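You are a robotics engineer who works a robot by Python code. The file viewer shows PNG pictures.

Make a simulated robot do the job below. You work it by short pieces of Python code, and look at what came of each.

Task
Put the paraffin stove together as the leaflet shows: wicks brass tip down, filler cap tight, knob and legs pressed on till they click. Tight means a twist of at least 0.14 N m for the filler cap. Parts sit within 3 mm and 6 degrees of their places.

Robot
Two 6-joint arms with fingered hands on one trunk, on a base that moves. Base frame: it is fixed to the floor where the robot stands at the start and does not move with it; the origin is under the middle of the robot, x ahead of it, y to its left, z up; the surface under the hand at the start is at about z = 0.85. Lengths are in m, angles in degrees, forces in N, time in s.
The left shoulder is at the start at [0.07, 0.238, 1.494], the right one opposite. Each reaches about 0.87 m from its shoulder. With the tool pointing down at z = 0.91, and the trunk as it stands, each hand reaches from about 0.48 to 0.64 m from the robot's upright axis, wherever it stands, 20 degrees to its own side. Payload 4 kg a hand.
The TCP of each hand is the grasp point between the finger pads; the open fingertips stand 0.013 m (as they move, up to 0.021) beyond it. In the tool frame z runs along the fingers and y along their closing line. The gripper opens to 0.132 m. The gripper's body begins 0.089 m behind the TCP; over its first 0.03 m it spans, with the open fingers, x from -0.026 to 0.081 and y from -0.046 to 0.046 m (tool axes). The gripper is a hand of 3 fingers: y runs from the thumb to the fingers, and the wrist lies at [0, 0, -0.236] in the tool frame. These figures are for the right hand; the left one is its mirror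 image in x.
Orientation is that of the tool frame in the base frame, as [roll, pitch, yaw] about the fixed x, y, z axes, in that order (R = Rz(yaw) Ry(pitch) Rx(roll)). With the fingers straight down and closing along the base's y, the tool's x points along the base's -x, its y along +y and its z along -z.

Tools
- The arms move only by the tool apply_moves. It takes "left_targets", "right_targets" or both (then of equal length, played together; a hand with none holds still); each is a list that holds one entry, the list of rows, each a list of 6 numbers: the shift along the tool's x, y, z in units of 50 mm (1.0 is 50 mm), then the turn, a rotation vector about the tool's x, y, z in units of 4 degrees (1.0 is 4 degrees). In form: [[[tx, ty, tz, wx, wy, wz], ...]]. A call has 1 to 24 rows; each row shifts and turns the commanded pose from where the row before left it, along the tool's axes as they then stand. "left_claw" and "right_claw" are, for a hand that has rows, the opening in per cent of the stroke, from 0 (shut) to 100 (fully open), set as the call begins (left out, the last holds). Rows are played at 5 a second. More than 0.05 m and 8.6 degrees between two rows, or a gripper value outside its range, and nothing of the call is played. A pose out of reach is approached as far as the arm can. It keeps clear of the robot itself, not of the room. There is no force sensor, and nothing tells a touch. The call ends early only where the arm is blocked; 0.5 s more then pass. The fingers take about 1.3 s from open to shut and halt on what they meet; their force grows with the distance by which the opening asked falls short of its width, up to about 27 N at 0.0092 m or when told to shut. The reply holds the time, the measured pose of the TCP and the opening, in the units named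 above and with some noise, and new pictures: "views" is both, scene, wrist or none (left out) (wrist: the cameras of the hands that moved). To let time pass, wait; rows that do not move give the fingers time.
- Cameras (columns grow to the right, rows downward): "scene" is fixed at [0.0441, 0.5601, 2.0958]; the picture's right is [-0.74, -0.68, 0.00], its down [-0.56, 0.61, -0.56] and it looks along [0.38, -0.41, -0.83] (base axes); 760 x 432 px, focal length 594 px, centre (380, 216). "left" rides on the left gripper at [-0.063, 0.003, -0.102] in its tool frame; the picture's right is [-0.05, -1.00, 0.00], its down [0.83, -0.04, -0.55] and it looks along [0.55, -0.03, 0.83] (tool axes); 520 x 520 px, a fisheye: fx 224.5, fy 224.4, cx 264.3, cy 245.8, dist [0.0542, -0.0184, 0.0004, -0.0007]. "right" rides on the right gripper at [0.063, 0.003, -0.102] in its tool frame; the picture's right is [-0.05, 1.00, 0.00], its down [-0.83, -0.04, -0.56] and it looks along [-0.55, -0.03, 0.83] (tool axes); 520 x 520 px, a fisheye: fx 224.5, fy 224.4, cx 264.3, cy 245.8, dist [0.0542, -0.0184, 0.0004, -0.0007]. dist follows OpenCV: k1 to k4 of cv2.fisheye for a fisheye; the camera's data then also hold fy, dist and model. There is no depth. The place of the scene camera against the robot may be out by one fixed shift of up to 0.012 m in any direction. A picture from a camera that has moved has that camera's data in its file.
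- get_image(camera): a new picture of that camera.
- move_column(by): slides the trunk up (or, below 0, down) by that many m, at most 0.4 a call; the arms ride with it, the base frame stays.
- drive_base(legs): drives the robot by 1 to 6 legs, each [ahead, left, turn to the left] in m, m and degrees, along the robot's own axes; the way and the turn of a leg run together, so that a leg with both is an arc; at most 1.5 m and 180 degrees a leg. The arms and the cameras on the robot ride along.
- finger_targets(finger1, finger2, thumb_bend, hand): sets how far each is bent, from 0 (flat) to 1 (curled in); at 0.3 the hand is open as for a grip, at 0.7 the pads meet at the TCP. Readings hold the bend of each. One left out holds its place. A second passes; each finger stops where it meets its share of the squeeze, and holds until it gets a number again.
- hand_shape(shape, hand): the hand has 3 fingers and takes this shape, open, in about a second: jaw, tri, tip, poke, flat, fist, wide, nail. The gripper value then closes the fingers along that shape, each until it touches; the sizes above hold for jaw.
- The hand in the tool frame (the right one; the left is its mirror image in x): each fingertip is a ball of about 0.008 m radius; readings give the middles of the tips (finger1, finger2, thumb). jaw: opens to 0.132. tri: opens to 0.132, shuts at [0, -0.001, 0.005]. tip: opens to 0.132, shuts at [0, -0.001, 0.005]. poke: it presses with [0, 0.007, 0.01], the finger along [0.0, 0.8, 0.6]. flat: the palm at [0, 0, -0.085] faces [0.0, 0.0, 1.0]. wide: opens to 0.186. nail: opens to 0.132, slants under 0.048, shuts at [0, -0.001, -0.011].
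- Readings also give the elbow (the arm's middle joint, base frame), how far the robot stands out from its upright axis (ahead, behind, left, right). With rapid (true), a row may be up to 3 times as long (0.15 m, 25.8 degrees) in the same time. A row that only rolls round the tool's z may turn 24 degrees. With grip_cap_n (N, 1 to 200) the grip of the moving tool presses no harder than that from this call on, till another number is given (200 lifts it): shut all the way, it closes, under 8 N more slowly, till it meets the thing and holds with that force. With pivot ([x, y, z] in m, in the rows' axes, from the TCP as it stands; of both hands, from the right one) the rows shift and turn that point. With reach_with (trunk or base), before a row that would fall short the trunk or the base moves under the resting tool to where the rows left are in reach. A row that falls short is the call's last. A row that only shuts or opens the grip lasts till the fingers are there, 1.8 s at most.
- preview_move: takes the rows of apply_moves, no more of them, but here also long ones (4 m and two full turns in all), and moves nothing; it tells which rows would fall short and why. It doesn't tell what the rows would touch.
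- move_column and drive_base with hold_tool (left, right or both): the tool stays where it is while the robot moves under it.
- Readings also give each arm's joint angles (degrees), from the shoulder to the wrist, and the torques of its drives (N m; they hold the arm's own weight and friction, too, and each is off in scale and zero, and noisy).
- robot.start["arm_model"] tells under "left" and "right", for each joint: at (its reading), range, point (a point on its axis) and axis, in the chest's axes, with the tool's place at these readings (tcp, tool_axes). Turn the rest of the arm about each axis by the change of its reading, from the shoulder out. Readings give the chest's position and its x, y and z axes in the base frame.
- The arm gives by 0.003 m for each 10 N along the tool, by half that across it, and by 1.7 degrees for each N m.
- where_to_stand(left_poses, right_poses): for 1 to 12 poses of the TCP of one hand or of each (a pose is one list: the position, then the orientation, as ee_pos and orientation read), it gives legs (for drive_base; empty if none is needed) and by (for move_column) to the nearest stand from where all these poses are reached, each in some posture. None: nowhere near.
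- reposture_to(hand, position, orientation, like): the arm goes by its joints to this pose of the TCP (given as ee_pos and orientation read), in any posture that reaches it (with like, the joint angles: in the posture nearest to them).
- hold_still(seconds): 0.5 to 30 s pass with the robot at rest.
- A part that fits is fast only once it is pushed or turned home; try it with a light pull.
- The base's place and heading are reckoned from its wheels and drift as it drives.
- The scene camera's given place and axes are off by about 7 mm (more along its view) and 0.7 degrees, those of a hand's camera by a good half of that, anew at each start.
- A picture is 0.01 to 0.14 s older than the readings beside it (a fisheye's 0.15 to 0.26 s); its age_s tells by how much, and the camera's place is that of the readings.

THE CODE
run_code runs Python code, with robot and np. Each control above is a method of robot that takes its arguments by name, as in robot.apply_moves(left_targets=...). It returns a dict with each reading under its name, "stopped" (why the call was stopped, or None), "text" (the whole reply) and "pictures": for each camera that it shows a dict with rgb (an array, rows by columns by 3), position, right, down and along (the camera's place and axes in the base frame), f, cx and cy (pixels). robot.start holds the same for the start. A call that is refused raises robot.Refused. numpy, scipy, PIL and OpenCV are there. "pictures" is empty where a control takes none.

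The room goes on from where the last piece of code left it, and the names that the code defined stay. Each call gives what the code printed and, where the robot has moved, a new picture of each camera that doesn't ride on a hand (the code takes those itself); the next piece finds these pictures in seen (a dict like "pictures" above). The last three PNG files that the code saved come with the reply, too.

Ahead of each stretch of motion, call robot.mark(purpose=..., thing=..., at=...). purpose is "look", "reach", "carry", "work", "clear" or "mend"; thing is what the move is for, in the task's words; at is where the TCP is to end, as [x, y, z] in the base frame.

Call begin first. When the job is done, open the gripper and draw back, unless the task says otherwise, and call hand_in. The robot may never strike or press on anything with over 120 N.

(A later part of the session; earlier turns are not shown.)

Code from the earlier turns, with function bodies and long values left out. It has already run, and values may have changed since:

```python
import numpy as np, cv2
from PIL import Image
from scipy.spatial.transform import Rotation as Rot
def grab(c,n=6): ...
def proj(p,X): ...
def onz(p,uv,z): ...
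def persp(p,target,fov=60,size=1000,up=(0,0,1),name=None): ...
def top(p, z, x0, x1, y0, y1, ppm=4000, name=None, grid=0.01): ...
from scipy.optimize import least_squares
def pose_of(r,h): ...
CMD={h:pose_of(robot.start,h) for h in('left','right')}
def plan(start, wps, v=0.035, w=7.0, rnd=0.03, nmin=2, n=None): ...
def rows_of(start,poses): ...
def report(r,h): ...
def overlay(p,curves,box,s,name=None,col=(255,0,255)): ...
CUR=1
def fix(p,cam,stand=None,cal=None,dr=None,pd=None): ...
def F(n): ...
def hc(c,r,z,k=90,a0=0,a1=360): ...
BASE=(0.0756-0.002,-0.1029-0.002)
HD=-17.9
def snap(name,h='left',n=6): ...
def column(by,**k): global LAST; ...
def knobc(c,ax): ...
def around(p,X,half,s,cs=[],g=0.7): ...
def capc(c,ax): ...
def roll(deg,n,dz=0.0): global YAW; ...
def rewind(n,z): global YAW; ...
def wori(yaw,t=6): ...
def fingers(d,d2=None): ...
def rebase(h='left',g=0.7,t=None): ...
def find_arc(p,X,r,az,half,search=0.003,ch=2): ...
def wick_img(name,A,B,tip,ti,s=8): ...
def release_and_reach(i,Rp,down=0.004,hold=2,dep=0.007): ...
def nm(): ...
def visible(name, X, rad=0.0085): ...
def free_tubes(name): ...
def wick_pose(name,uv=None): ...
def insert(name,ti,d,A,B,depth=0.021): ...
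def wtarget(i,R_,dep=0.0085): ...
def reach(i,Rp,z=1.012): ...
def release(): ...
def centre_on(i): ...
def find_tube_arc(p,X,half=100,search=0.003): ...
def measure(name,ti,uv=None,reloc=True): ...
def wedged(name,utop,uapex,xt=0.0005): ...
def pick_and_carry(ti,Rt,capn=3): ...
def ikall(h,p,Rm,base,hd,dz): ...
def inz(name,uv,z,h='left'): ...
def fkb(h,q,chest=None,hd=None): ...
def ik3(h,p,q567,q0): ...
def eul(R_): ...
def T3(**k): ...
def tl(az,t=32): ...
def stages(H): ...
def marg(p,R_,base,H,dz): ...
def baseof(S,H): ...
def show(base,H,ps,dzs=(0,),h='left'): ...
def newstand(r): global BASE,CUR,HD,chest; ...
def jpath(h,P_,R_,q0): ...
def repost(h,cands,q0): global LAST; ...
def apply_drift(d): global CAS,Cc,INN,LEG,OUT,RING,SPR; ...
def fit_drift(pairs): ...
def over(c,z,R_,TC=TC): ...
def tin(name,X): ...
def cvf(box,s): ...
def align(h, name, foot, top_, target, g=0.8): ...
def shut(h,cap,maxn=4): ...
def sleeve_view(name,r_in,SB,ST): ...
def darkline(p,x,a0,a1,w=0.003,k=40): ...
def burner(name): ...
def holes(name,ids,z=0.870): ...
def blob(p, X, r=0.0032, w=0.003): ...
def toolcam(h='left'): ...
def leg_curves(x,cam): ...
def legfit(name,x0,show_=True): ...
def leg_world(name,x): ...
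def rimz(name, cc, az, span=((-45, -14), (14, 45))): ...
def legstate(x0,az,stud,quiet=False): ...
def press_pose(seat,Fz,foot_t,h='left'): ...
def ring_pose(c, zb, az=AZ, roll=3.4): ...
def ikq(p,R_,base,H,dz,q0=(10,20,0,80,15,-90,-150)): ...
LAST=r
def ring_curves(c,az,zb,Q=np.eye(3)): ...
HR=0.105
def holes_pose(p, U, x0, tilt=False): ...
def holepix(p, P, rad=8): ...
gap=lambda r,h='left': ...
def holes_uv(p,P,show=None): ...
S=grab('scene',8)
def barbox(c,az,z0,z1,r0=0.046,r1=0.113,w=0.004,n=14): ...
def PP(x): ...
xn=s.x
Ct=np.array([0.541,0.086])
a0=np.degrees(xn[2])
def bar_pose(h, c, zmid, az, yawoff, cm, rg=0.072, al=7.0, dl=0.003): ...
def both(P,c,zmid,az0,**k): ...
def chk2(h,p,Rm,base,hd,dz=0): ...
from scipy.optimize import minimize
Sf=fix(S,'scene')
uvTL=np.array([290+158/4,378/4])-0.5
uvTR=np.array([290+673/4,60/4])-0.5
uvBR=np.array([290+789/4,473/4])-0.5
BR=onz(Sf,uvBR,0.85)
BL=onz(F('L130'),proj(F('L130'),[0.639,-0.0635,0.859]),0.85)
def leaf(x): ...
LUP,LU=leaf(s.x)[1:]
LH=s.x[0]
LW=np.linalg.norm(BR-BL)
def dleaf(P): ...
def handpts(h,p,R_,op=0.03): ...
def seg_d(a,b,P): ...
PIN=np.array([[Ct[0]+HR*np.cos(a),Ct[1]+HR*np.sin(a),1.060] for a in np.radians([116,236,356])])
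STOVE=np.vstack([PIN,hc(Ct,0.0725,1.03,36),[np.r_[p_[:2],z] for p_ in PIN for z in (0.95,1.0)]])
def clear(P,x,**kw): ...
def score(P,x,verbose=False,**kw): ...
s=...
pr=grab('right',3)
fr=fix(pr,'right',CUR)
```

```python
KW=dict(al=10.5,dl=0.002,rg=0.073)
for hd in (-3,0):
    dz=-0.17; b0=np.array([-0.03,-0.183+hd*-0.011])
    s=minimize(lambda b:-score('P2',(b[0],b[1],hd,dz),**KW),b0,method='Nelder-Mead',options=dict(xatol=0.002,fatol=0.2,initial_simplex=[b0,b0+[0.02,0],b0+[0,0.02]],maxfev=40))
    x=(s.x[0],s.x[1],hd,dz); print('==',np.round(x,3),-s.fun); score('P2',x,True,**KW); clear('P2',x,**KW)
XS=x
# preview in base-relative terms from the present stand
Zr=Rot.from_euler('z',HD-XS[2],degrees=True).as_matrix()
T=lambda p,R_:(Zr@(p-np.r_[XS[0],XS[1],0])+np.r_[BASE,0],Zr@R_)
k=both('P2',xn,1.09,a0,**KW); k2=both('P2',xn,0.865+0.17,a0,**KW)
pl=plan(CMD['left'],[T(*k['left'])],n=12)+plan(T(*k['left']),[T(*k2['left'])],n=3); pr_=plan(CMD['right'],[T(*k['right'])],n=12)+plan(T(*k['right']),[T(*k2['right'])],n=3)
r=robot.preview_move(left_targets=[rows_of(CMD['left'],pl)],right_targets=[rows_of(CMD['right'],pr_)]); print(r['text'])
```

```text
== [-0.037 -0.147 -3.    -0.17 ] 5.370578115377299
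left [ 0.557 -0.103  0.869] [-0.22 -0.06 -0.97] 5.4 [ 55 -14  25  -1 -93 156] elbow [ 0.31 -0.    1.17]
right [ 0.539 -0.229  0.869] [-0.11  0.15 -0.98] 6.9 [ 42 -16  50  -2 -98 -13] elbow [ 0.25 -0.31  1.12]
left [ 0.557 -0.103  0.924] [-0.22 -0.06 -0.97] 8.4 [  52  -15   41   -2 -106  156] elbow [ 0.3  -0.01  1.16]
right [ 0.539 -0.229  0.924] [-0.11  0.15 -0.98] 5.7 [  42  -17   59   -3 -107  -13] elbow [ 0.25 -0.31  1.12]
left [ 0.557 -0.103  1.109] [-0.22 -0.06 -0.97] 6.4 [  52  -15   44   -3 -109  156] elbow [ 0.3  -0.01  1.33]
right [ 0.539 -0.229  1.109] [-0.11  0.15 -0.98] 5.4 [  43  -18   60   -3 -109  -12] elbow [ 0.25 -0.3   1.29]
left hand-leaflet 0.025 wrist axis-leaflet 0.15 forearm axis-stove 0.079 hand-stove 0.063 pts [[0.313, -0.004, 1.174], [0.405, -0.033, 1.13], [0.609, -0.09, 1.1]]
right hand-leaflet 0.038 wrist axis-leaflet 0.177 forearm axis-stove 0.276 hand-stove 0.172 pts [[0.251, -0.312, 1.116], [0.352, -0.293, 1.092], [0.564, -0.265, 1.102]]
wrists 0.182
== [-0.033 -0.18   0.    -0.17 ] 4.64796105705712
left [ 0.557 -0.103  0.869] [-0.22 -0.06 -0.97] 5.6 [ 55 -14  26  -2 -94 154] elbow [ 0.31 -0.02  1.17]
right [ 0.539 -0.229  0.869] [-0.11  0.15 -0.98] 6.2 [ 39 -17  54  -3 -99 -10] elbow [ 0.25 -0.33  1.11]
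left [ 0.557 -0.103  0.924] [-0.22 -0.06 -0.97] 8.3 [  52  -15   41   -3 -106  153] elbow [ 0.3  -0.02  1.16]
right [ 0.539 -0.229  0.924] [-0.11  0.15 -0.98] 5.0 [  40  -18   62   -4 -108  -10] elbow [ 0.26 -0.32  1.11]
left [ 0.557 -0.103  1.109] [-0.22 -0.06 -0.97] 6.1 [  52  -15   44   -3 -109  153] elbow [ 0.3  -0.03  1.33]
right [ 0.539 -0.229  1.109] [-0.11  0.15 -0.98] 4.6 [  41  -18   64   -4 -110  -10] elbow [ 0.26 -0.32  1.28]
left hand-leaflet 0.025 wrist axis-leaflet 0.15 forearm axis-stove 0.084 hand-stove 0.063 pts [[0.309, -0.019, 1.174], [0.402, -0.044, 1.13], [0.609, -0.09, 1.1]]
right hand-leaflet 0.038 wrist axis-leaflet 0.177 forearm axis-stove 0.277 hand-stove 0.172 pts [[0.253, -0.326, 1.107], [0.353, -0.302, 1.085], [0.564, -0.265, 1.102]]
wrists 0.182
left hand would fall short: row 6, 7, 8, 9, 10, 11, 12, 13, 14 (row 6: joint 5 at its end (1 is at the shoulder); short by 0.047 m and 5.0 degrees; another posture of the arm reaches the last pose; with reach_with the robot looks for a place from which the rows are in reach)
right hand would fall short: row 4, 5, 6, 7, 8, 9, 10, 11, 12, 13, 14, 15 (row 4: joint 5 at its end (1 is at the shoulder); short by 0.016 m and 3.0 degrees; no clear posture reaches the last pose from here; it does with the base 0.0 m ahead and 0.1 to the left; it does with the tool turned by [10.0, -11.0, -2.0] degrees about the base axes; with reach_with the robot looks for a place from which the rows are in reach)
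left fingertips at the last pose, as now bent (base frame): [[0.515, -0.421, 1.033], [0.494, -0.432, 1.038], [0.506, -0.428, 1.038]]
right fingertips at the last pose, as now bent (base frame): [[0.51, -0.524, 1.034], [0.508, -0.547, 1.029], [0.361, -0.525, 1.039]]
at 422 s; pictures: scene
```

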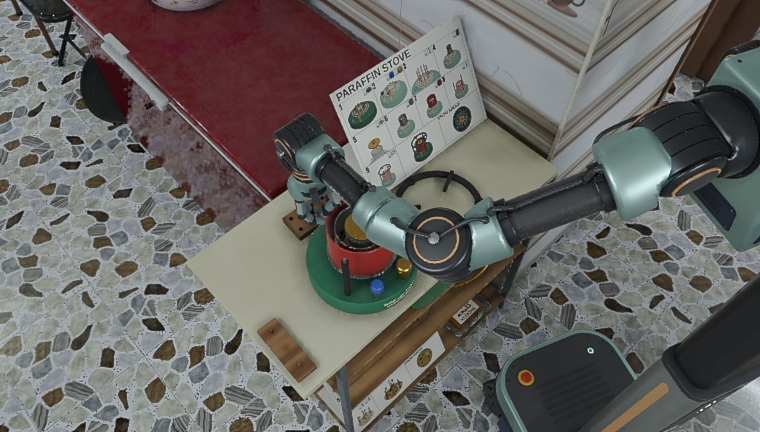

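```python
def jpath(h,q0,q1,n,ch,hd):
    out=[]
    for u in np.arange(1,n+1)/n:
        a,b,_=fkb(h,np.array(q0)*(1-u)+np.array(q1)*u,ch,hd); out.append((a,b))
    return out
ch=np.array(LAST['chest position']); rows={}
for zz in (0.865+0.17,1.105):
    k2=both('P2',xn,zz,a0,**KW)
    for h in ('left','right'):
        p_,R2=T(*k2[h]); m,q1,el=chk2(h,p_,R2,BASE,HD,0); ps=jpath(h,LAST[h+'_joint angles'],q1,14,ch,HD); ps[-1]=(p_,R2); rows[h]=rows_of(CMD[h],ps); print(h,m,np.round(q1),np.round(p_,3))
    r=robot.preview_move(left_targets=[rows['left']],right_targets=[rows['right']]); print(r['text'])
r=robot.preview_move(right_targets=[rows['right']]); print(r['text'])
```

```text
left 4.762886545218212 [ 56. -14.   0.  25.  -2. -93. 154.] [ 0.506 -0.426  1.039]
right 6.376253561293648 [ 39. -17.   0.  54.  -3. -99. -10.] [ 0.434 -0.532  1.039]
right hand would fall short: row 13, 14 (row 13: the arm would meet the robot's body; short by 0.009 m and 1.0 degrees; no clear posture reaches the last pose from here; it does with the base 0.0 m ahead and 0.1 to the left; it does with the tool turned by [10.0, -11.0, -2.0] degrees about the base axes; with reach_with the robot looks for a place from which the rows are in reach)
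left fingertips at the last pose, as now bent (base frame): [[0.515, -0.421, 1.032], [0.494, -0.432, 1.038], [0.505, -0.428, 1.037]]
right fingertips at the last pose, as now bent (base frame): [[0.51, -0.524, 1.034], [0.508, -0.547, 1.029], [0.361, -0.525, 1.039]]
left 6.240468475216332 [  52.  -15.    0.   44.   -3. -109.  154.] [ 0.506 -0.426  1.109]
right 4.635498605141066 [  41.  -18.    0.   64.   -4. -110.  -10.] [ 0.434 -0.532  1.109]
right hand would fall short: row 12, 13, 14 (row 12: the arm would meet the robot's body; short by 0.024 m and 4.0 degrees; no clear posture reaches the last pose from here; it does with the base 0.0 m ahead and 0.3 to the left; it does with the tool turned by [15.0, -1.0, -1.0] degrees about the base axes; with reach_with the robot looks for a place from which the rows are in reach)
left fingertips at the last pose, as now bent (base frame): [[0.515, -0.42, 1.103], [0.494, -0.431, 1.108], [0.506, -0.428, 1.108]]
right fingertips at the last pose, as now bent (base frame): [[0.51, -0.524, 1.104], [0.508, -0.547, 1.099], [0.361, -0.525, 1.109]]
right hand would fall short: row 12, 13, 14 (row 12: the arm would meet the robot's body; short by 0.027 m and 4.0 degrees; no clear posture reaches the last pose from here; it does with the base 0.0 m ahead and 0.3 to the left; it does with the tool turned by [15.0, -1.0, -1.0] degrees about the base axes; with reach_with the robot looks for a place from which the rows are in reach)
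right fingertips at the last pose, as now bent (base frame): [[0.51, -0.524, 1.104], [0.508, -0.547, 1.099], [0.361, -0.525, 1.109]]
at 422 s; pictures: scene
```

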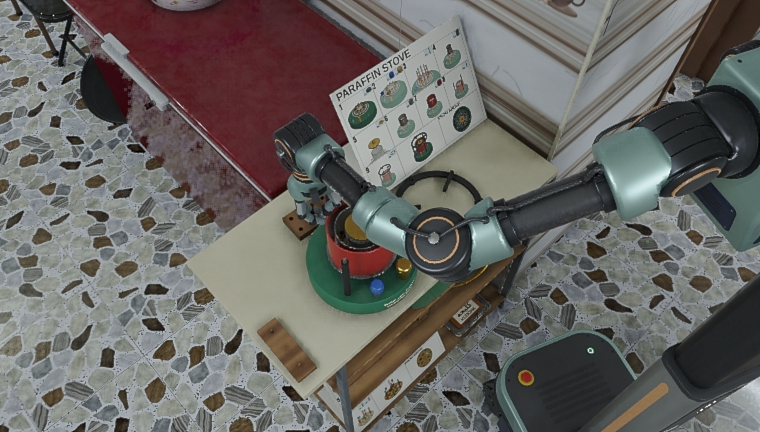

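```python
import re
def okq(h,q1,n=12):
    q0=np.array(LAST[h+'_joint angles'],float); qm=np.array(q1,float).copy(); qm[1]=5
    ps=jpath(h,q0,qm,n,ch,HD)+jpath(h,qm,q1,12,ch,HD)
    r=robot.preview_move(**{h+'_targets':[rows_of(CMD[h],ps)]}); t=r['text']
    m=re.search(r'row (\d+): ([^;]*);',t)
    return None if not m else (int(m.group(1)),round(5+(q1[1]-5)*(int(m.group(1))-n)/12,1),m.group(2))
for q1_ in (35,42,50,58,66,75):
    print(q1_,okq('right',[q1_,-22,0,45,-3,-100,-10]),okq('left',[q1_,-22,0,45,-3,-100,150]))
```

```text
35 (21, -15.2, "the arm would meet the robot's body") (21, -15.2, "the arm would meet the robot's body")
42 (22, -17.5, "the arm would meet the robot's body") (22, -17.5, "the arm would meet the robot's body")
50 (23, -19.8, "the arm would meet the robot's body") (23, -19.8, "the arm would meet the robot's body")
58 (24, -22.0, "the arm would meet the robot's body") (24, -22.0, "the arm would meet the robot's body")
66 (24, -22.0, "the arm would meet the robot's body") (24, -22.0, "the arm would meet the robot's body")
75 None None
at 422 s; pictures: scene
```

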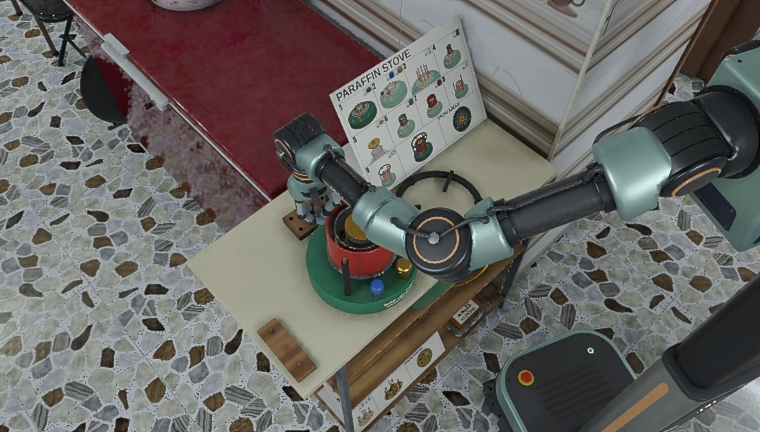

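```python
def marg(h,p,Rm,base,hd,dz):
    m,q,el=chk2(h,p,Rm,base,hd,dz); return min(m*0.6 if m>0 else m,q[1]-(-14.3-0.25*(q[0]-35))),q,el
def score(P,x,verbose=False,**kw):
    bx,by,hd,dz=x; ms=[]
    for z,d in ((0.865,dz),(0.91,dz),(1.10,0)):
        k=both(P,xn,z,a0,**kw)
        for h in k:
            m,q,el=marg(h,*k[h],(bx,by),hd,d); ms.append(m)
            if verbose: print(h,np.round(k[h][0],3),round(m,1),np.round(q[[0,1,3,4,5,6]],1),'elbow',np.round(el,2))
    return min(ms)
OPT={}
for hd in (-5,-9,-13):
  for dz in (-0.18,-0.21):
    b0=np.array([-0.04,-0.18+hd*-0.012])
    s=minimize(lambda b:-score('P2',(b[0],b[1],hd,dz),**KW),b0,method='Nelder-Mead',options=dict(xatol=0.002,fatol=0.2,initial_simplex=[b0,b0+[0.02,0],b0+[0,0.02]],maxfev=40))
    x=(s.x[0],s.x[1],hd,dz); OPT[hd,dz]=x; print('==',np.round(x,3),-s.fun); score('P2',x,True,**KW); clear('P2',x,**KW)
```

```text
== [-0.035 -0.1   -5.    -0.18 ] 1.6407506737005075
left [ 0.557 -0.103  0.869] 2.0 [ 57.1 -15.9  23.4  -1.2 -92.6 160.6] elbow [0.32 0.02 1.17]
right [ 0.539 -0.229  0.869] 2.3 [  41.6  -13.6   52.5   -0.9 -100.7  -16.7] elbow [ 0.25 -0.29  1.1 ]
left [ 0.557 -0.103  0.914] 2.2 [  53.7  -16.8   37.8   -2.5 -103.8  160.5] elbow [0.31 0.01 1.16]
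right [ 0.539 -0.229  0.914] 1.7 [  42.4  -14.4   59.3   -1.3 -108.2  -16.3] elbow [ 0.25 -0.28  1.11]
left [ 0.557 -0.103  1.104] 2.0 [  53.6  -17.    39.8   -2.7 -105.6  160.6] elbow [0.31 0.01 1.34]
right [ 0.539 -0.229  1.104] 1.6 [  42.7  -14.6   60.5   -1.4 -109.7  -16.1] elbow [ 0.25 -0.28  1.29]
left hand-leaflet 0.025 wrist axis-leaflet 0.15 forearm axis-stove 0.073 hand-stove 0.063 pts [[0.321, 0.018, 1.174], [0.409, -0.018, 1.13], [0.609, -0.09, 1.1]]
right hand-leaflet 0.038 wrist axis-leaflet 0.177 forearm axis-stove 0.271 hand-stove 0.172 pts [[0.248, -0.289, 1.103], [0.351, -0.278, 1.083], [0.564, -0.265, 1.102]]
wrists 0.182
== [-0.045 -0.1   -5.    -0.21 ] 2.4266826480982133
left [ 0.557 -0.103  0.869] 2.8 [ 59.4 -15.9  24.7  -0.6 -96.2 160.8] elbow [0.32 0.02 1.16]
right [ 0.539 -0.229  0.869] 2.9 [  44.5  -13.8   52.9   -0.4 -103.9  -16.1] elbow [ 0.25 -0.29  1.09]
left [ 0.557 -0.103  0.914] 3.2 [  57.2  -16.7   36.8   -1.5 -106.2  161. ] elbow [0.31 0.01 1.15]
right [ 0.539 -0.229  0.914] 2.4 [  45.8  -14.4   58.7   -0.6 -111.   -15.5] elbow [ 0.25 -0.29  1.09]
left [ 0.557 -0.103  1.104] 3.6 [  57.5  -16.3   32.7   -1.3 -102.3  160.8] elbow [0.31 0.02 1.36]
right [ 0.539 -0.229  1.104] 2.7 [  45.1  -14.1   56.4   -0.6 -107.9  -15.8] elbow [ 0.25 -0.29  1.3 ]
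left hand-leaflet 0.025 wrist axis-leaflet 0.15 forearm axis-stove 0.066 hand-stove 0.063 pts [[0.316, 0.018, 1.155], [0.408, -0.019, 1.117], [0.609, -0.09, 1.1]]
right hand-leaflet 0.038 wrist axis-leaflet 0.177 forearm axis-stove 0.271 hand-stove 0.172 pts [[0.249, -0.289, 1.085], [0.352, -0.278, 1.07], [0.564, -0.265, 1.102]]
wrists 0.182
== [-0.038 -0.065 -9.    -0.18 ] 2.54695327477595
left [ 0.557 -0.103  0.869] 2.9 [ 56.4 -15.   24.9  -0.3 -93.  163.6] elbow [0.33 0.03 1.17]
right [ 0.539 -0.229  0.869] 3.4 [ 46.3 -13.7  44.3  -0.5 -97.6 -19.8] elbow [ 0.25 -0.27  1.12]
left [ 0.557 -0.103  0.914] 3.0 [  53.4  -15.9   38.6   -1.5 -103.7  163.8] elbow [0.32 0.03 1.16]
right [ 0.539 -0.229  0.914] 2.6 [  46.3  -14.5   52.2   -0.9 -105.6  -19.3] elbow [ 0.25 -0.27  1.12]
left [ 0.557 -0.103  1.104] 2.8 [  53.3  -16.1   40.5   -1.6 -105.6  163.9] elbow [0.32 0.03 1.34]
right [ 0.539 -0.229  1.104] 2.5 [  46.6  -14.6   53.6   -1.  -107.2  -19.2] elbow [ 0.25 -0.27  1.3 ]
left hand-leaflet 0.025 wrist axis-leaflet 0.15 forearm axis-stove 0.068 hand-stove 0.063 pts [[0.326, 0.034, 1.17], [0.413, -0.008, 1.128], [0.609, -0.09, 1.1]]
right hand-leaflet 0.038 wrist axis-leaflet 0.177 forearm axis-stove 0.268 hand-stove 0.172 pts [[0.248, -0.275, 1.123], [0.35, -0.268, 1.096], [0.564, -0.265, 1.102]]
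wrists 0.182
== [-0.045 -0.061 -9.    -0.21 ] 3.6091095928750363
left [ 0.557 -0.103  0.869] 3.9 [ 58.5 -15.4  26.5   0.  -96.5 164.2] elbow [0.32 0.04 1.15]
right [ 0.539 -0.229  0.869] 4.1 [  48.4  -13.5   46.     0.1 -101.4  -19.6] elbow [ 0.25 -0.27  1.1 ]
left [ 0.557 -0.103  0.914] 3.6 [  56.8  -16.1   37.8   -0.7 -106.2  164.5] elbow [0.32 0.03 1.14]
right [ 0.539 -0.229  0.914] 3.7 [  49.3  -14.2   52.5   -0.1 -108.8  -19. ] elbow [ 0.25 -0.27  1.11]
left [ 0.557 -0.103  1.104] 4.0 [  57.   -15.8   33.8   -0.5 -102.4  164.4] elbow [0.32 0.03 1.35]
right [ 0.539 -0.229  1.104] 3.8 [  48.7  -13.9   50.    -0.1 -105.6  -19.2] elbow [ 0.25 -0.27  1.31]
left hand-leaflet 0.025 wrist axis-leaflet 0.15 forearm axis-stove 0.06 hand-stove 0.063 pts [[0.322, 0.035, 1.151], [0.412, -0.007, 1.114], [0.609, -0.09, 1.1]]
right hand-leaflet 0.038 wrist axis-leaflet 0.177 forearm axis-stove 0.267 hand-stove 0.172 pts [[0.247, -0.272, 1.102], [0.351, -0.267, 1.082], [0.564, -0.265, 1.102]]
wrists 0.182
== [ -0.041  -0.036 -13.     -0.18 ] 3.2409734235826986
left [ 0.557 -0.103  0.869] 3.5 [ 55.7 -13.5  26.8   0.8 -93.5 166.1] elbow [0.33 0.05 1.17]
right [ 0.539 -0.229  0.869] 4.7 [ 53.9 -14.4  30.2   0.3 -91.6 -22.1] elbow [ 0.25 -0.27  1.16]
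left [ 0.557 -0.103  0.914] 3.3 [  53.1  -14.2   39.6   -0.1 -103.9  166.5] elbow [0.32 0.04 1.15]
right [ 0.539 -0.229  0.914] 3.4 [  52.1  -15.2   41.6   -0.5 -101.2  -21.7] elbow [ 0.25 -0.26  1.15]
left [ 0.557 -0.103  1.104] 3.2 [  53.1  -14.4   41.5   -0.2 -105.7  166.6] elbow [0.32 0.04 1.33]
right [ 0.539 -0.229  1.104] 3.2 [  52.1  -15.3   43.4   -0.6 -103.   -21.6] elbow [ 0.25 -0.26  1.33]
left hand-leaflet 0.025 wrist axis-leaflet 0.15 forearm axis-stove 0.063 hand-stove 0.063 pts [[0.33, 0.045, 1.165], [0.416, 0.001, 1.124], [0.609, -0.09, 1.1]]
right hand-leaflet 0.038 wrist axis-leaflet 0.177 forearm axis-stove 0.268 hand-stove 0.172 pts [[0.252, -0.267, 1.157], [0.35, -0.263, 1.119], [0.564, -0.265, 1.102]]
wrists 0.182
== [ -0.054  -0.046 -13.     -0.21 ] 3.605450109938931
left [ 0.557 -0.103  0.869] 3.9 [ 56.9 -12.4  30.3   1.5 -98.3 165.4] elbow [0.32 0.04 1.14]
right [ 0.539 -0.229  0.869] 4.2 [ 58.4 -15.4  27.    0.9 -92.7 -20.6] elbow [ 0.25 -0.27  1.15]
left [ 0.557 -0.103  0.914] 3.6 [  55.9  -13.    40.3    1.1 -107.2  166. ] elbow [0.32 0.04 1.14]
right [ 0.539 -0.229  0.914] 3.6 [  56.9  -16.1   38.     0.2 -102.2  -20.1] elbow [ 0.25 -0.27  1.14]
left [ 0.557 -0.103  1.104] 3.8 [  55.9  -12.8   36.6    1.2 -103.6  165.7] elbow [0.32 0.04 1.35]
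right [ 0.539 -0.229  1.104] 4.0 [ 57.  -15.8  34.1   0.4 -98.5 -20.4] elbow [ 0.25 -0.27  1.35]
left hand-leaflet 0.025 wrist axis-leaflet 0.15 forearm axis-stove 0.054 hand-stove 0.063 pts [[0.323, 0.04, 1.14], [0.413, -0.003, 1.107], [0.609, -0.09, 1.1]]
right hand-leaflet 0.038 wrist axis-leaflet 0.177 forearm axis-stove 0.269 hand-stove 0.172 pts [[0.251, -0.273, 1.15], [0.35, -0.268, 1.114], [0.564, -0.265, 1.102]]
wrists 0.182
at 422 s; pictures: none, as the robot has not moved
```

```python
XS=(-0.040,-0.073,-8,-0.19); print(score('P2',XS,True,**KW)); clear('P2',XS,**KW)
Zr=Rot.from_euler('z',HD-XS[2],degrees=True).as_matrix()
for zz in (0.862+0.19,1.105):
    k2=both('P2',xn,zz,a0,**KW)
    for h in ('left','right'):
        p_,R2=T(*k2[h]); m,q1,el=chk2(h,p_,R2,BASE,HD,0); ps=jpath(h,LAST[h+'_joint angles'],q1,14,ch,HD); ps[-1]=(p_,R2); rows[h]=rows_of(CMD[h],ps)
    r=robot.preview_move(left_targets=[rows['left']],right_targets=[rows['right']]); print(r['text'])
# the left tool held in place during the drive
print(chk2('left',*CMD['left'],XS[:2],XS[2],0), chk2('left',*CMD['left'],(BASE+XS[:2])/2,(HD+XS[2])/2,0))
Z2=Zr.T; pr_=Z2@(CMD['right'][0]-np.r_[BASE,0])+np.r_[XS[:2],0]; print('right after drive',pr_)
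```

```text
left [ 0.557 -0.103  0.869] 3.3 [ 57.1 -15.3  25.5  -0.5 -94.3 163. ] elbow [0.32 0.03 1.16]
right [ 0.539 -0.229  0.869] 3.3 [ 45.7 -13.7  47.1  -0.4 -99.7 -18.9] elbow [ 0.25 -0.28  1.11]
left [ 0.557 -0.103  0.914] 3.0 [  54.5  -16.2   38.4   -1.5 -104.7  163.2] elbow [0.31 0.03 1.15]
right [ 0.539 -0.229  0.914] 2.7 [  46.2  -14.4   54.2   -0.8 -107.4  -18.4] elbow [ 0.25 -0.27  1.11]
left [ 0.557 -0.103  1.104] 3.0 [  54.5  -16.2   38.4   -1.5 -104.7  163.2] elbow [0.31 0.03 1.34]
right [ 0.539 -0.229  1.104] 2.7 [  46.2  -14.4   54.2   -0.8 -107.4  -18.4] elbow [ 0.25 -0.27  1.3 ]
2.6847994570561724
left hand-leaflet 0.025 wrist axis-leaflet 0.15 forearm axis-stove 0.066 hand-stove 0.063 pts [[0.323, 0.03, 1.164], [0.411, -0.01, 1.123], [0.609, -0.09, 1.1]]
right hand-leaflet 0.038 wrist axis-leaflet 0.177 forearm axis-stove 0.269 hand-stove 0.172 pts [[0.248, -0.277, 1.11], [0.35, -0.27, 1.087], [0.564, -0.265, 1.102]]
wrists 0.182
every row is in reach
left fingertips at the last pose, as now bent (base frame): [[0.509, -0.443, 1.05], [0.489, -0.456, 1.055], [0.501, -0.451, 1.055]]
right fingertips at the last pose, as now bent (base frame): [[0.518, -0.545, 1.051], [0.52, -0.569, 1.046], [0.371, -0.567, 1.056]]
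every row is in reach
left fingertips at the last pose, as now bent (base frame): [[0.509, -0.443, 1.103], [0.489, -0.456, 1.108], [0.501, -0.451, 1.108]]
right fingertips at the last pose, as now bent (base frame): [[0.518, -0.546, 1.104], [0.52, -0.569, 1.099], [0.37, -0.567, 1.109]]
(np.float64(6.158063665095028), array([  37.2684,   10.8852,    0.    ,   69.4358,   12.1921, -108.8419,   60.9886]), array([0.2825, 0.1823, 1.264 ])) (np.float64(9.786988369043769), array([  27.5989,   35.5153,    0.    ,   73.1072,   35.1251, -105.213 ,   63.5822]), array([0.28  , 0.1866, 1.2789]))
right after drive [ 0.2591 -0.3822  1.0194]
at 422 s; pictures: scene
```

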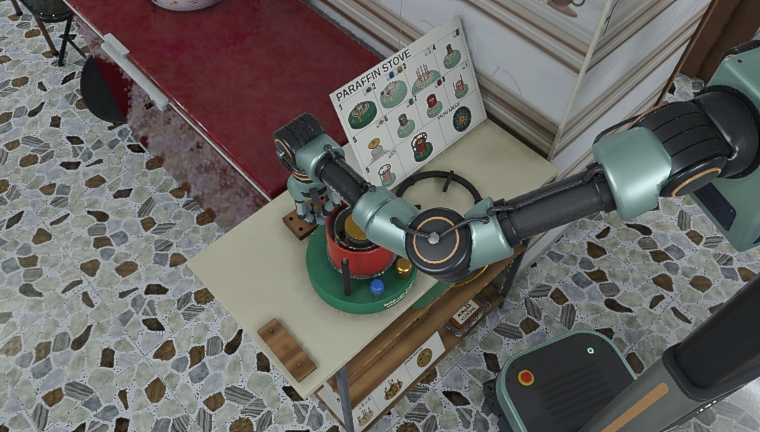

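```python
def leg_to(x,y,hd):
    bx,by,h0=LAST['robot x, y, heading']; D=np.radians(hd-h0); d=np.array([x-bx,y-by])
    v=Rot.from_euler('z',-(np.radians(h0)+D/2)).as_matrix()[:2,:2]@d/np.sinc(D/2/np.pi)
    return [float(v[0]),float(v[1]),float(hd-h0)]
robot.mark(purpose='mend',thing='pot ring',at=[0.557,-0.103,0.869])
lg=leg_to(*XS[:3]); print(lg)
r=robot.drive_base(legs=[lg],hold_tool='left'); LAST=r; print(r['text']); newstand(r)
```

```text
[-0.029428950375124135, 0.16624803519608203, 17.6]
clock: 426.1
left_ee_pos: [0.5876, 0.1489, 1.0899]
left_orientation: [-176.5, 0.4, 145.6]
left_width: 0.0
left_shape: wide
left_bend: [0.73, 0.73, 0.73]
left_fingertips: [[-0.0112, 0.0006, 0.0037], [0.0124, -0.0001, 0.0033], [-0.0003, -0.0019, 0.0002]]
left_joint angles: [36.7, 11.3, 0.0, 70.6, 12.8, -109.0, 61.2]
left_joint torques: [15.07, 1.76, 0.14, 5.43, -0.03, 0.03, 0.04]
left_elbow: [0.2805, 0.182, 1.2626]
right_ee_pos: [0.2564, -0.3822, 1.0196]
right_orientation: [-180.0, 0.0, 171.7]
right_width: 0.1319
right_shape: jaw
right_bend: [0.3, 0.3, 0.3]
right_fingertips: [[0.0119, 0.0737, 0.0048], [-0.0119, 0.0735, 0.0053], [0.0006, -0.075, 0.0042]]
right_joint angles: [-12.8, 7.6, 0.0, 122.8, 7.9, -109.5, -85.6]
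right_joint torques: [5.01, 0.95, 1.57, 8.57, -0.11, 0.03, 0.29]
right_elbow: [-0.0527, -0.3582, 1.1797]
trunk travel left (down, up): [-0.94, 0.0]
robot x, y, heading: [-0.0415, -0.0751, -8.1]
stands out: [0.675, 0.255, 0.371, 0.345]
chest position: [-0.0375, -0.0753, 1.4952]
chest axes: [[0.9895, -0.1445, -0.002], [0.1445, 0.9895, -0.0011], [0.0021, 0.0008, 1.0]]
at 426 s; pictures: scene
```

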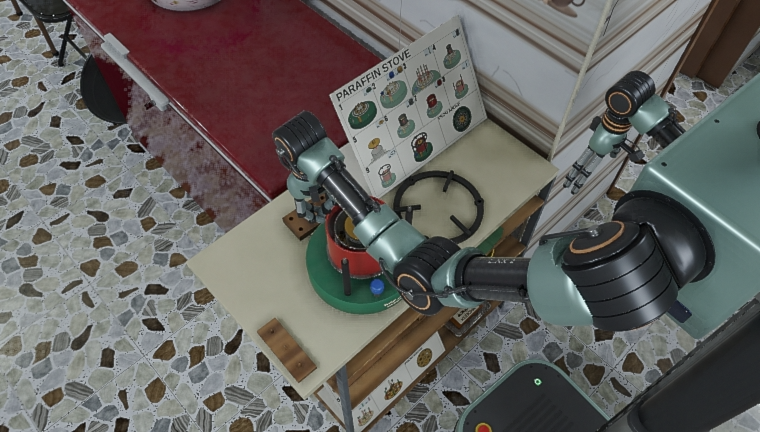

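```python
f=snap('L131'); print(burner('L131'))
# ring from the same two holes, matched to the previous picture
def match(pa,pb,X,half=0.018,size=160):
    qa=persp(pa,X,fov=np.degrees(2*np.arctan(half/np.linalg.norm(X-pa['position']))),size=size); qb=persp(pb,X,fov=np.degrees(2*np.arctan(2*half/np.linalg.norm(X-pb['position']))),size=2*size)
    c=cv2.matchTemplate(qb['rgb'],qa['rgb'],cv2.TM_CCOEFF_NORMED); iy,ix=np.unravel_index(c.argmax(),c.shape)
    return onz(qb,np.array([ix+size/2,iy+size/2]),X[2]),c.max()
pairs=[]
for X in list(PP(xn))+[np.r_[xn[:2]+0.05*np.array([np.cos(xn[2]),np.sin(xn[2])]),0.868],np.array([0.540,0.084,1.035])]:
    Y,sc=match(F('L130'),f,X); print(X,np.round((Y-X)*1000,1),round(sc,2)); pairs.append((X,Y))
d=fit_drift(pairs)
Zd=Rot.from_euler('z',d[2]).as_matrix()[:2,:2]; TD=lambda p:Zd@(np.array(p[:2])-[0.55,0.09])+[0.55,0.09]+d[:2]
xn=np.r_[TD(xn),xn[2]+d[2]]; a0=np.degrees(xn[2]); Ct=TD(Ct); BL=np.r_[TD(BL),0.85]; apply_drift(d); print(xn,a0,Ct)
ch=np.array(LAST['chest position'])
k=both('P2',xn,1.10,a0,**KW); PS={}
for h in k:
    m,q1,el=chk2(h,*k[h],BASE,HD,0); print(h,m,q1)
    n=16; u=np.arange(1,n+1)/n; u=u*u*(3-2*u)*0.6+0.4*u; q0=np.array(LAST[h+'_joint angles'])
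    ps=[fkb(h,q0*(1-x)+q1*x,ch,HD)[:2] for x in u]; e0=CMD[h][0]-fkb(h,q0,ch,HD)[0]; e1=k[h][0]-ps[-1][0]
    Q0=Rot.from_matrix(CMD[h][1]@fkb(h,q0,ch,HD)[1].T).as_rotvec(); Q1=Rot.from_matrix(k[h][1]@ps[-1][1].T).as_rotvec()
    PS[h]=[(p_+e0*(1-x)+e1*x,Rot.from_rotvec(Q0*(1-x)+Q1*x).as_matrix()@R2) for (p_,R2),x in zip(ps,u)]
    print(np.round([p_ for p_,_ in PS[h]],3)); rw=np.array(rows_of(CMD[h],PS[h])); print('max step',np.linalg.norm(rw[:,:3],axis=1).max()*50,np.linalg.norm(rw[:,3:],axis=1).max()*4)
print(robot.preview_move(left_targets=[rows_of(CMD['left'],PS['left'])],right_targets=[rows_of(CMD['right'],PS['right'])])['text'])
```

```text
L131 tool by cam [0.5868 0.1494 1.0905] err mm [-0.8  0.5  0.6] rot [0.   0.09 0.16]
disc [0.54   0.0825 0.0359 1.0243] 0.15
sleeve [0.5414 0.0851 0.0529 1.021 ] 0.32
casing [0.5426 0.0845 0.0725 1.0331] 0.69 rel. to disc mm [2.6 2.  8.8]
(array([0.5426, 0.0845, 0.0725, 1.0331]), array([0.5414, 0.0851, 0.0529, 1.021 ]), array([0.54  , 0.0825, 0.0359, 1.0243]))
[ 0.615  -0.1765  0.859 ] [ 0.8 -1.6  0. ] 1.0
[ 0.4455 -0.2425  0.859 ] [ 1. -1.  0.] 1.0
[ 0.5425 -0.1216  0.868 ] [ 0.6 -1.5  0. ] 0.99
[0.54  0.084 1.035] [ 0.7 -1.2  0. ] 0.99
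drift mm [ 0.8 -1.3] deg -0.0 res [-0.   0.3 -0.3 -0.3  0.2  0.2  0.1 -0.1]
[ 0.512  -0.1619  0.8948] 51.270392123539956 [0.5418 0.0847]
left 7.139293630927474 [  55.0663  -15.8607    0.       37.3863   -1.1944 -104.2366  163.1383]
[[ 0.589  0.141  1.089]
 [ 0.59   0.131  1.087]
 [ 0.591  0.118  1.086]
 [ 0.592  0.102  1.085]
 [ 0.592  0.084  1.084]
 [ 0.592  0.065  1.084]
 [ 0.591  0.045  1.084]
 [ 0.59   0.023  1.085]
 [ 0.587  0.002  1.087]
 [ 0.583 -0.018  1.089]
 [ 0.579 -0.038  1.092]
 [ 0.575 -0.056  1.095]
 [ 0.57  -0.072  1.098]
 [ 0.565 -0.086  1.1  ]
 [ 0.561 -0.097  1.103]
 [ 0.558 -0.104  1.104]]
max step 21.45148454828321 7.076137639774941
right 8.216443693655165 [  46.9549  -14.5206    0.       52.9353   -0.7393 -106.7836  -18.3024]
[[ 0.267 -0.381  1.017]
 [ 0.281 -0.379  1.013]
 [ 0.299 -0.376  1.01 ]
 [ 0.32  -0.371  1.007]
 [ 0.344 -0.365  1.006]
 [ 0.368 -0.356  1.007]
 [ 0.394 -0.345  1.01 ]
 [ 0.419 -0.332  1.017]
 [ 0.444 -0.318  1.025]
 [ 0.466 -0.303  1.036]
 [ 0.486 -0.287  1.049]
 [ 0.503 -0.272  1.062]
 [ 0.516 -0.259  1.075]
 [ 0.527 -0.247  1.087]
 [ 0.534 -0.237  1.097]
 [ 0.539 -0.23   1.104]]
max step 29.455417865816564 5.35380548942207
every row is in reach
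left fingertips at the last pose, as now bent (base frame): [[0.565, -0.095, 1.098], [0.551, -0.114, 1.104], [0.56, -0.106, 1.103]]
right fingertips at the last pose, as now bent (base frame): [[0.604, -0.193, 1.1], [0.613, -0.215, 1.095], [0.47, -0.258, 1.105]]
at 426 s; pictures: scene
```

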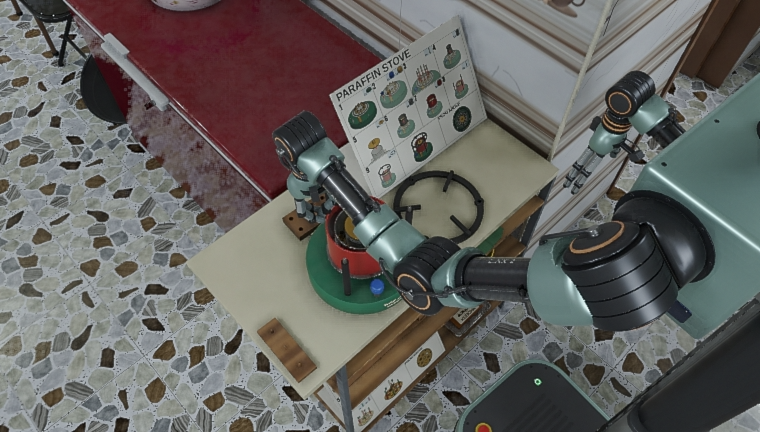

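```python
def play2(PS,claws=None,quiet=False,**kw):
    global LAST
    a={h+'_targets':[rows_of(CMD[h],PS[h])] for h in PS}
    if claws:
        for h in claws: a[h+'_claw']=float(claws[h])
    r=robot.apply_moves(**a,**kw); LAST=r
    for h in PS:
        CMD[h]=PS[h][-1]
        if not quiet or r['stopped']: report(r,h)
    if r['stopped']:
        print(r['text'])
        for h in PS: CMD[h]=pose_of(r,h)
        raise RuntimeError('stopped')
    return r
def go2(k,n,hold=3,claws=None,**kw):
    PS={}
    for h in k:
        ps=plan(CMD[h],k[h] if isinstance(k[h],list) else [k[h]],n=n); PS[h]=ps+[ps[-1]]*hold
    return play2(PS,claws,**kw)
PS['left']=[(p_+[0,0,0.008*np.sin(np.pi*(i+1)/16)],R2) for i,(p_,R2) in enumerate(PS['left'])]
r=play2({h:PS[h]+[PS[h][-1]]*3 for h in PS},dict(left=18,right=24))
print(r['left_fingertips'],r['right_fingertips'],r['left_joint angles'],r['right_joint angles'],r['chest position'])
fl=snap('L132'); fr=snap('R132','right')
cur=ring_curves(xn[:2],a0,0.849)
Image.fromarray(np.hstack([overlay(fl,cur,(0,0,520,520),2),overlay(fr,cur,(0,0,520,520),2)])).save('a.png')
```

```text
left t 430.8 pos [ 0.5572 -0.1034  1.1048] err mm [-1.   1.   0.3] rot [0.2 0.1 0.2] w 0.0335 stop None
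right t 430.8 pos [ 0.5406 -0.2299  1.1068] err mm [1.2 0.5 2.4] rot [-0.  -0.3 -0.1] w 0.0304 stop None
[[-0.012, 0.0262, 0.0049], [0.0123, 0.0238, 0.0046], [-0.0004, -0.0259, 0.0038]] [[0.0124, 0.0243, 0.0051], [-0.0115, 0.0238, 0.0049], [0.0002, -0.0238, 0.0034]] [52.1, -16.1, 0.0, 43.7, -2.3, -107.5, 162.9] [45.6, -15.3, 0.0, 56.5, -1.6, -108.4, -18.4] [-0.0349, -0.0774, 1.4942]
L132 tool by cam [ 0.5575 -0.1051  1.1051] err mm [-0.8 -0.8  0.6] rot [0.13 0.15 0.04]
R132 tool by cam [ 0.5421 -0.23    1.108 ] err mm [2.7 0.5 3.6] rot [ 0.13 -0.26 -0.1 ]
at 431 s; pictures: scene
```

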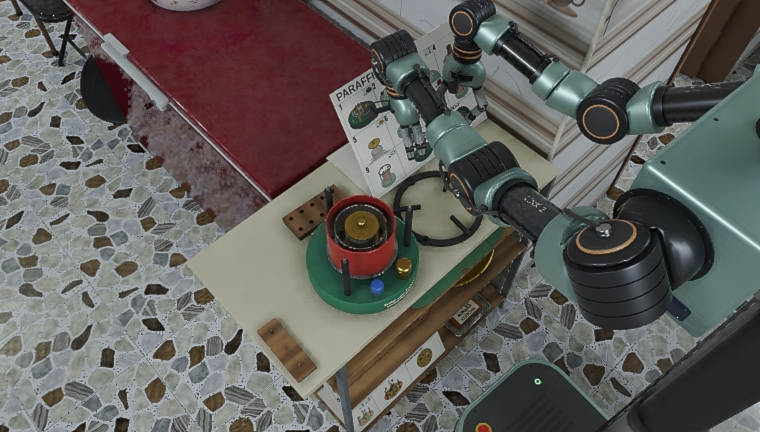

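```python
Image.fromarray(np.hstack([overlay(fl,cur,(0,0,520,520),2),overlay(fr,cur,(0,0,520,520),2)])).resize((1664,832),Image.LANCZOS).save('b.png')
pts=fkb('left',LAST['left_joint angles'])[2]; print(pts-[0,0,0.19]); print(seg_d(pts[4]-[0,0,0.19],pts[5]-[0,0,0.19],STOVE).min(), seg_d(pts[3]-[0,0,0.19],pts[4]-[0,0,0.19],STOVE).min())
```

```text
[[ 0.0538  0.0785  1.3049]
 [ 0.0636  0.1476  1.305 ]
 [ 0.1322  0.1109  1.2484]
 [ 0.3103  0.0228  1.14  ]
 [ 0.4063 -0.0171  1.123 ]
 [ 0.6068 -0.089   1.1489]
 [ 0.5949 -0.0921  1.0953]]
0.08142375773137153 0.09994891195667382
at 431 s; pictures: b.png
```

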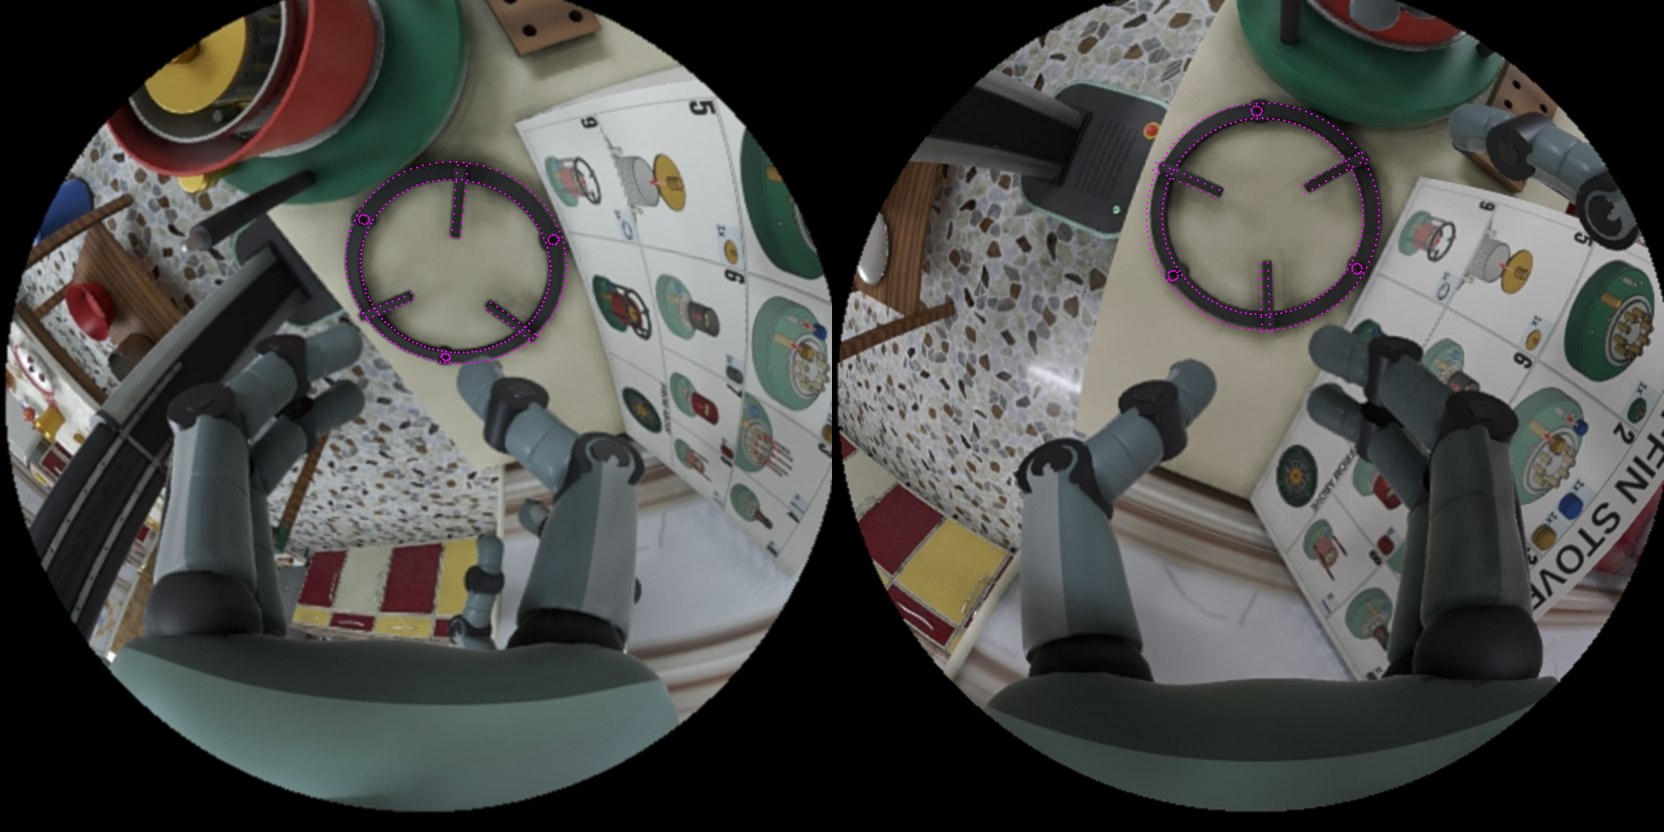

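```python
r=column(-0.19); report(r,'right')
fl=snap('L133'); fr=snap('R133','right')
Image.fromarray(np.hstack([overlay(fl,cur,(0,0,520,520),2),overlay(fr,cur,(0,0,520,520),2)])).resize((1664,832),Image.LANCZOS).save('a.png')
H3=lambda x,z=0.859:np.array([[x[0]+HR*np.cos(x[2]+a),x[1]+HR*np.sin(x[2]+a),z] for a in np.radians([60,180,300])])
UL=holes_uv(fl,H3(xn),'b.png'); UR=holes_uv(fr,H3(xn),'c.png')
print(holes_pose(fl,UL,np.r_[xn[:2],0.859,xn[2]])); print(holes_pose(fr,UR,np.r_[xn[:2],0.859,xn[2]]))
```

```text
chest 1.4942 -> 1.3062 [-0.75, 0.19]
left t 433.7 pos [ 0.5577 -0.1037  0.9159] err mm [-0.5  0.7  1.4] rot [0.2 0.  0.1] w 0.0335 stop None
right t 433.7 pos [ 0.5399 -0.2313  0.918 ] err mm [ 0.5 -0.9  3.6] rot [-0.  -0.3 -0.1] w 0.0304 stop None
L133 tool by cam [ 0.5592 -0.104   0.9162] err mm [1.  0.4 1.8] rot [0.09 0.17 0.02]
R133 tool by cam [ 0.5409 -0.2296  0.9196] err mm [1.5 0.8 5.2] rot [ 0.1  -0.26 -0.11]
(array([ 0.5091, -0.166 ,  0.8573,  0.9083]), array([[ 0.4697, -0.0686,  0.8573],
       [ 0.4445, -0.2487,  0.8573],
       [ 0.6131, -0.1805,  0.8573]]), array([-0.8 , -1.64,  2.5 ,  0.36, -1.14,  1.26]))
(array([ 0.5125, -0.1606,  0.8594,  0.9   ]), array([[ 0.4739, -0.063 ,  0.8594],
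       [ 0.4472, -0.2429,  0.8594],
       [ 0.6163, -0.1761,  0.8594]]), array([ 0.51, -1.08,  0.48,  0.88, -1.04, -0.27]))
at 434 s; pictures: scene, a.png, b.png, c.png
```

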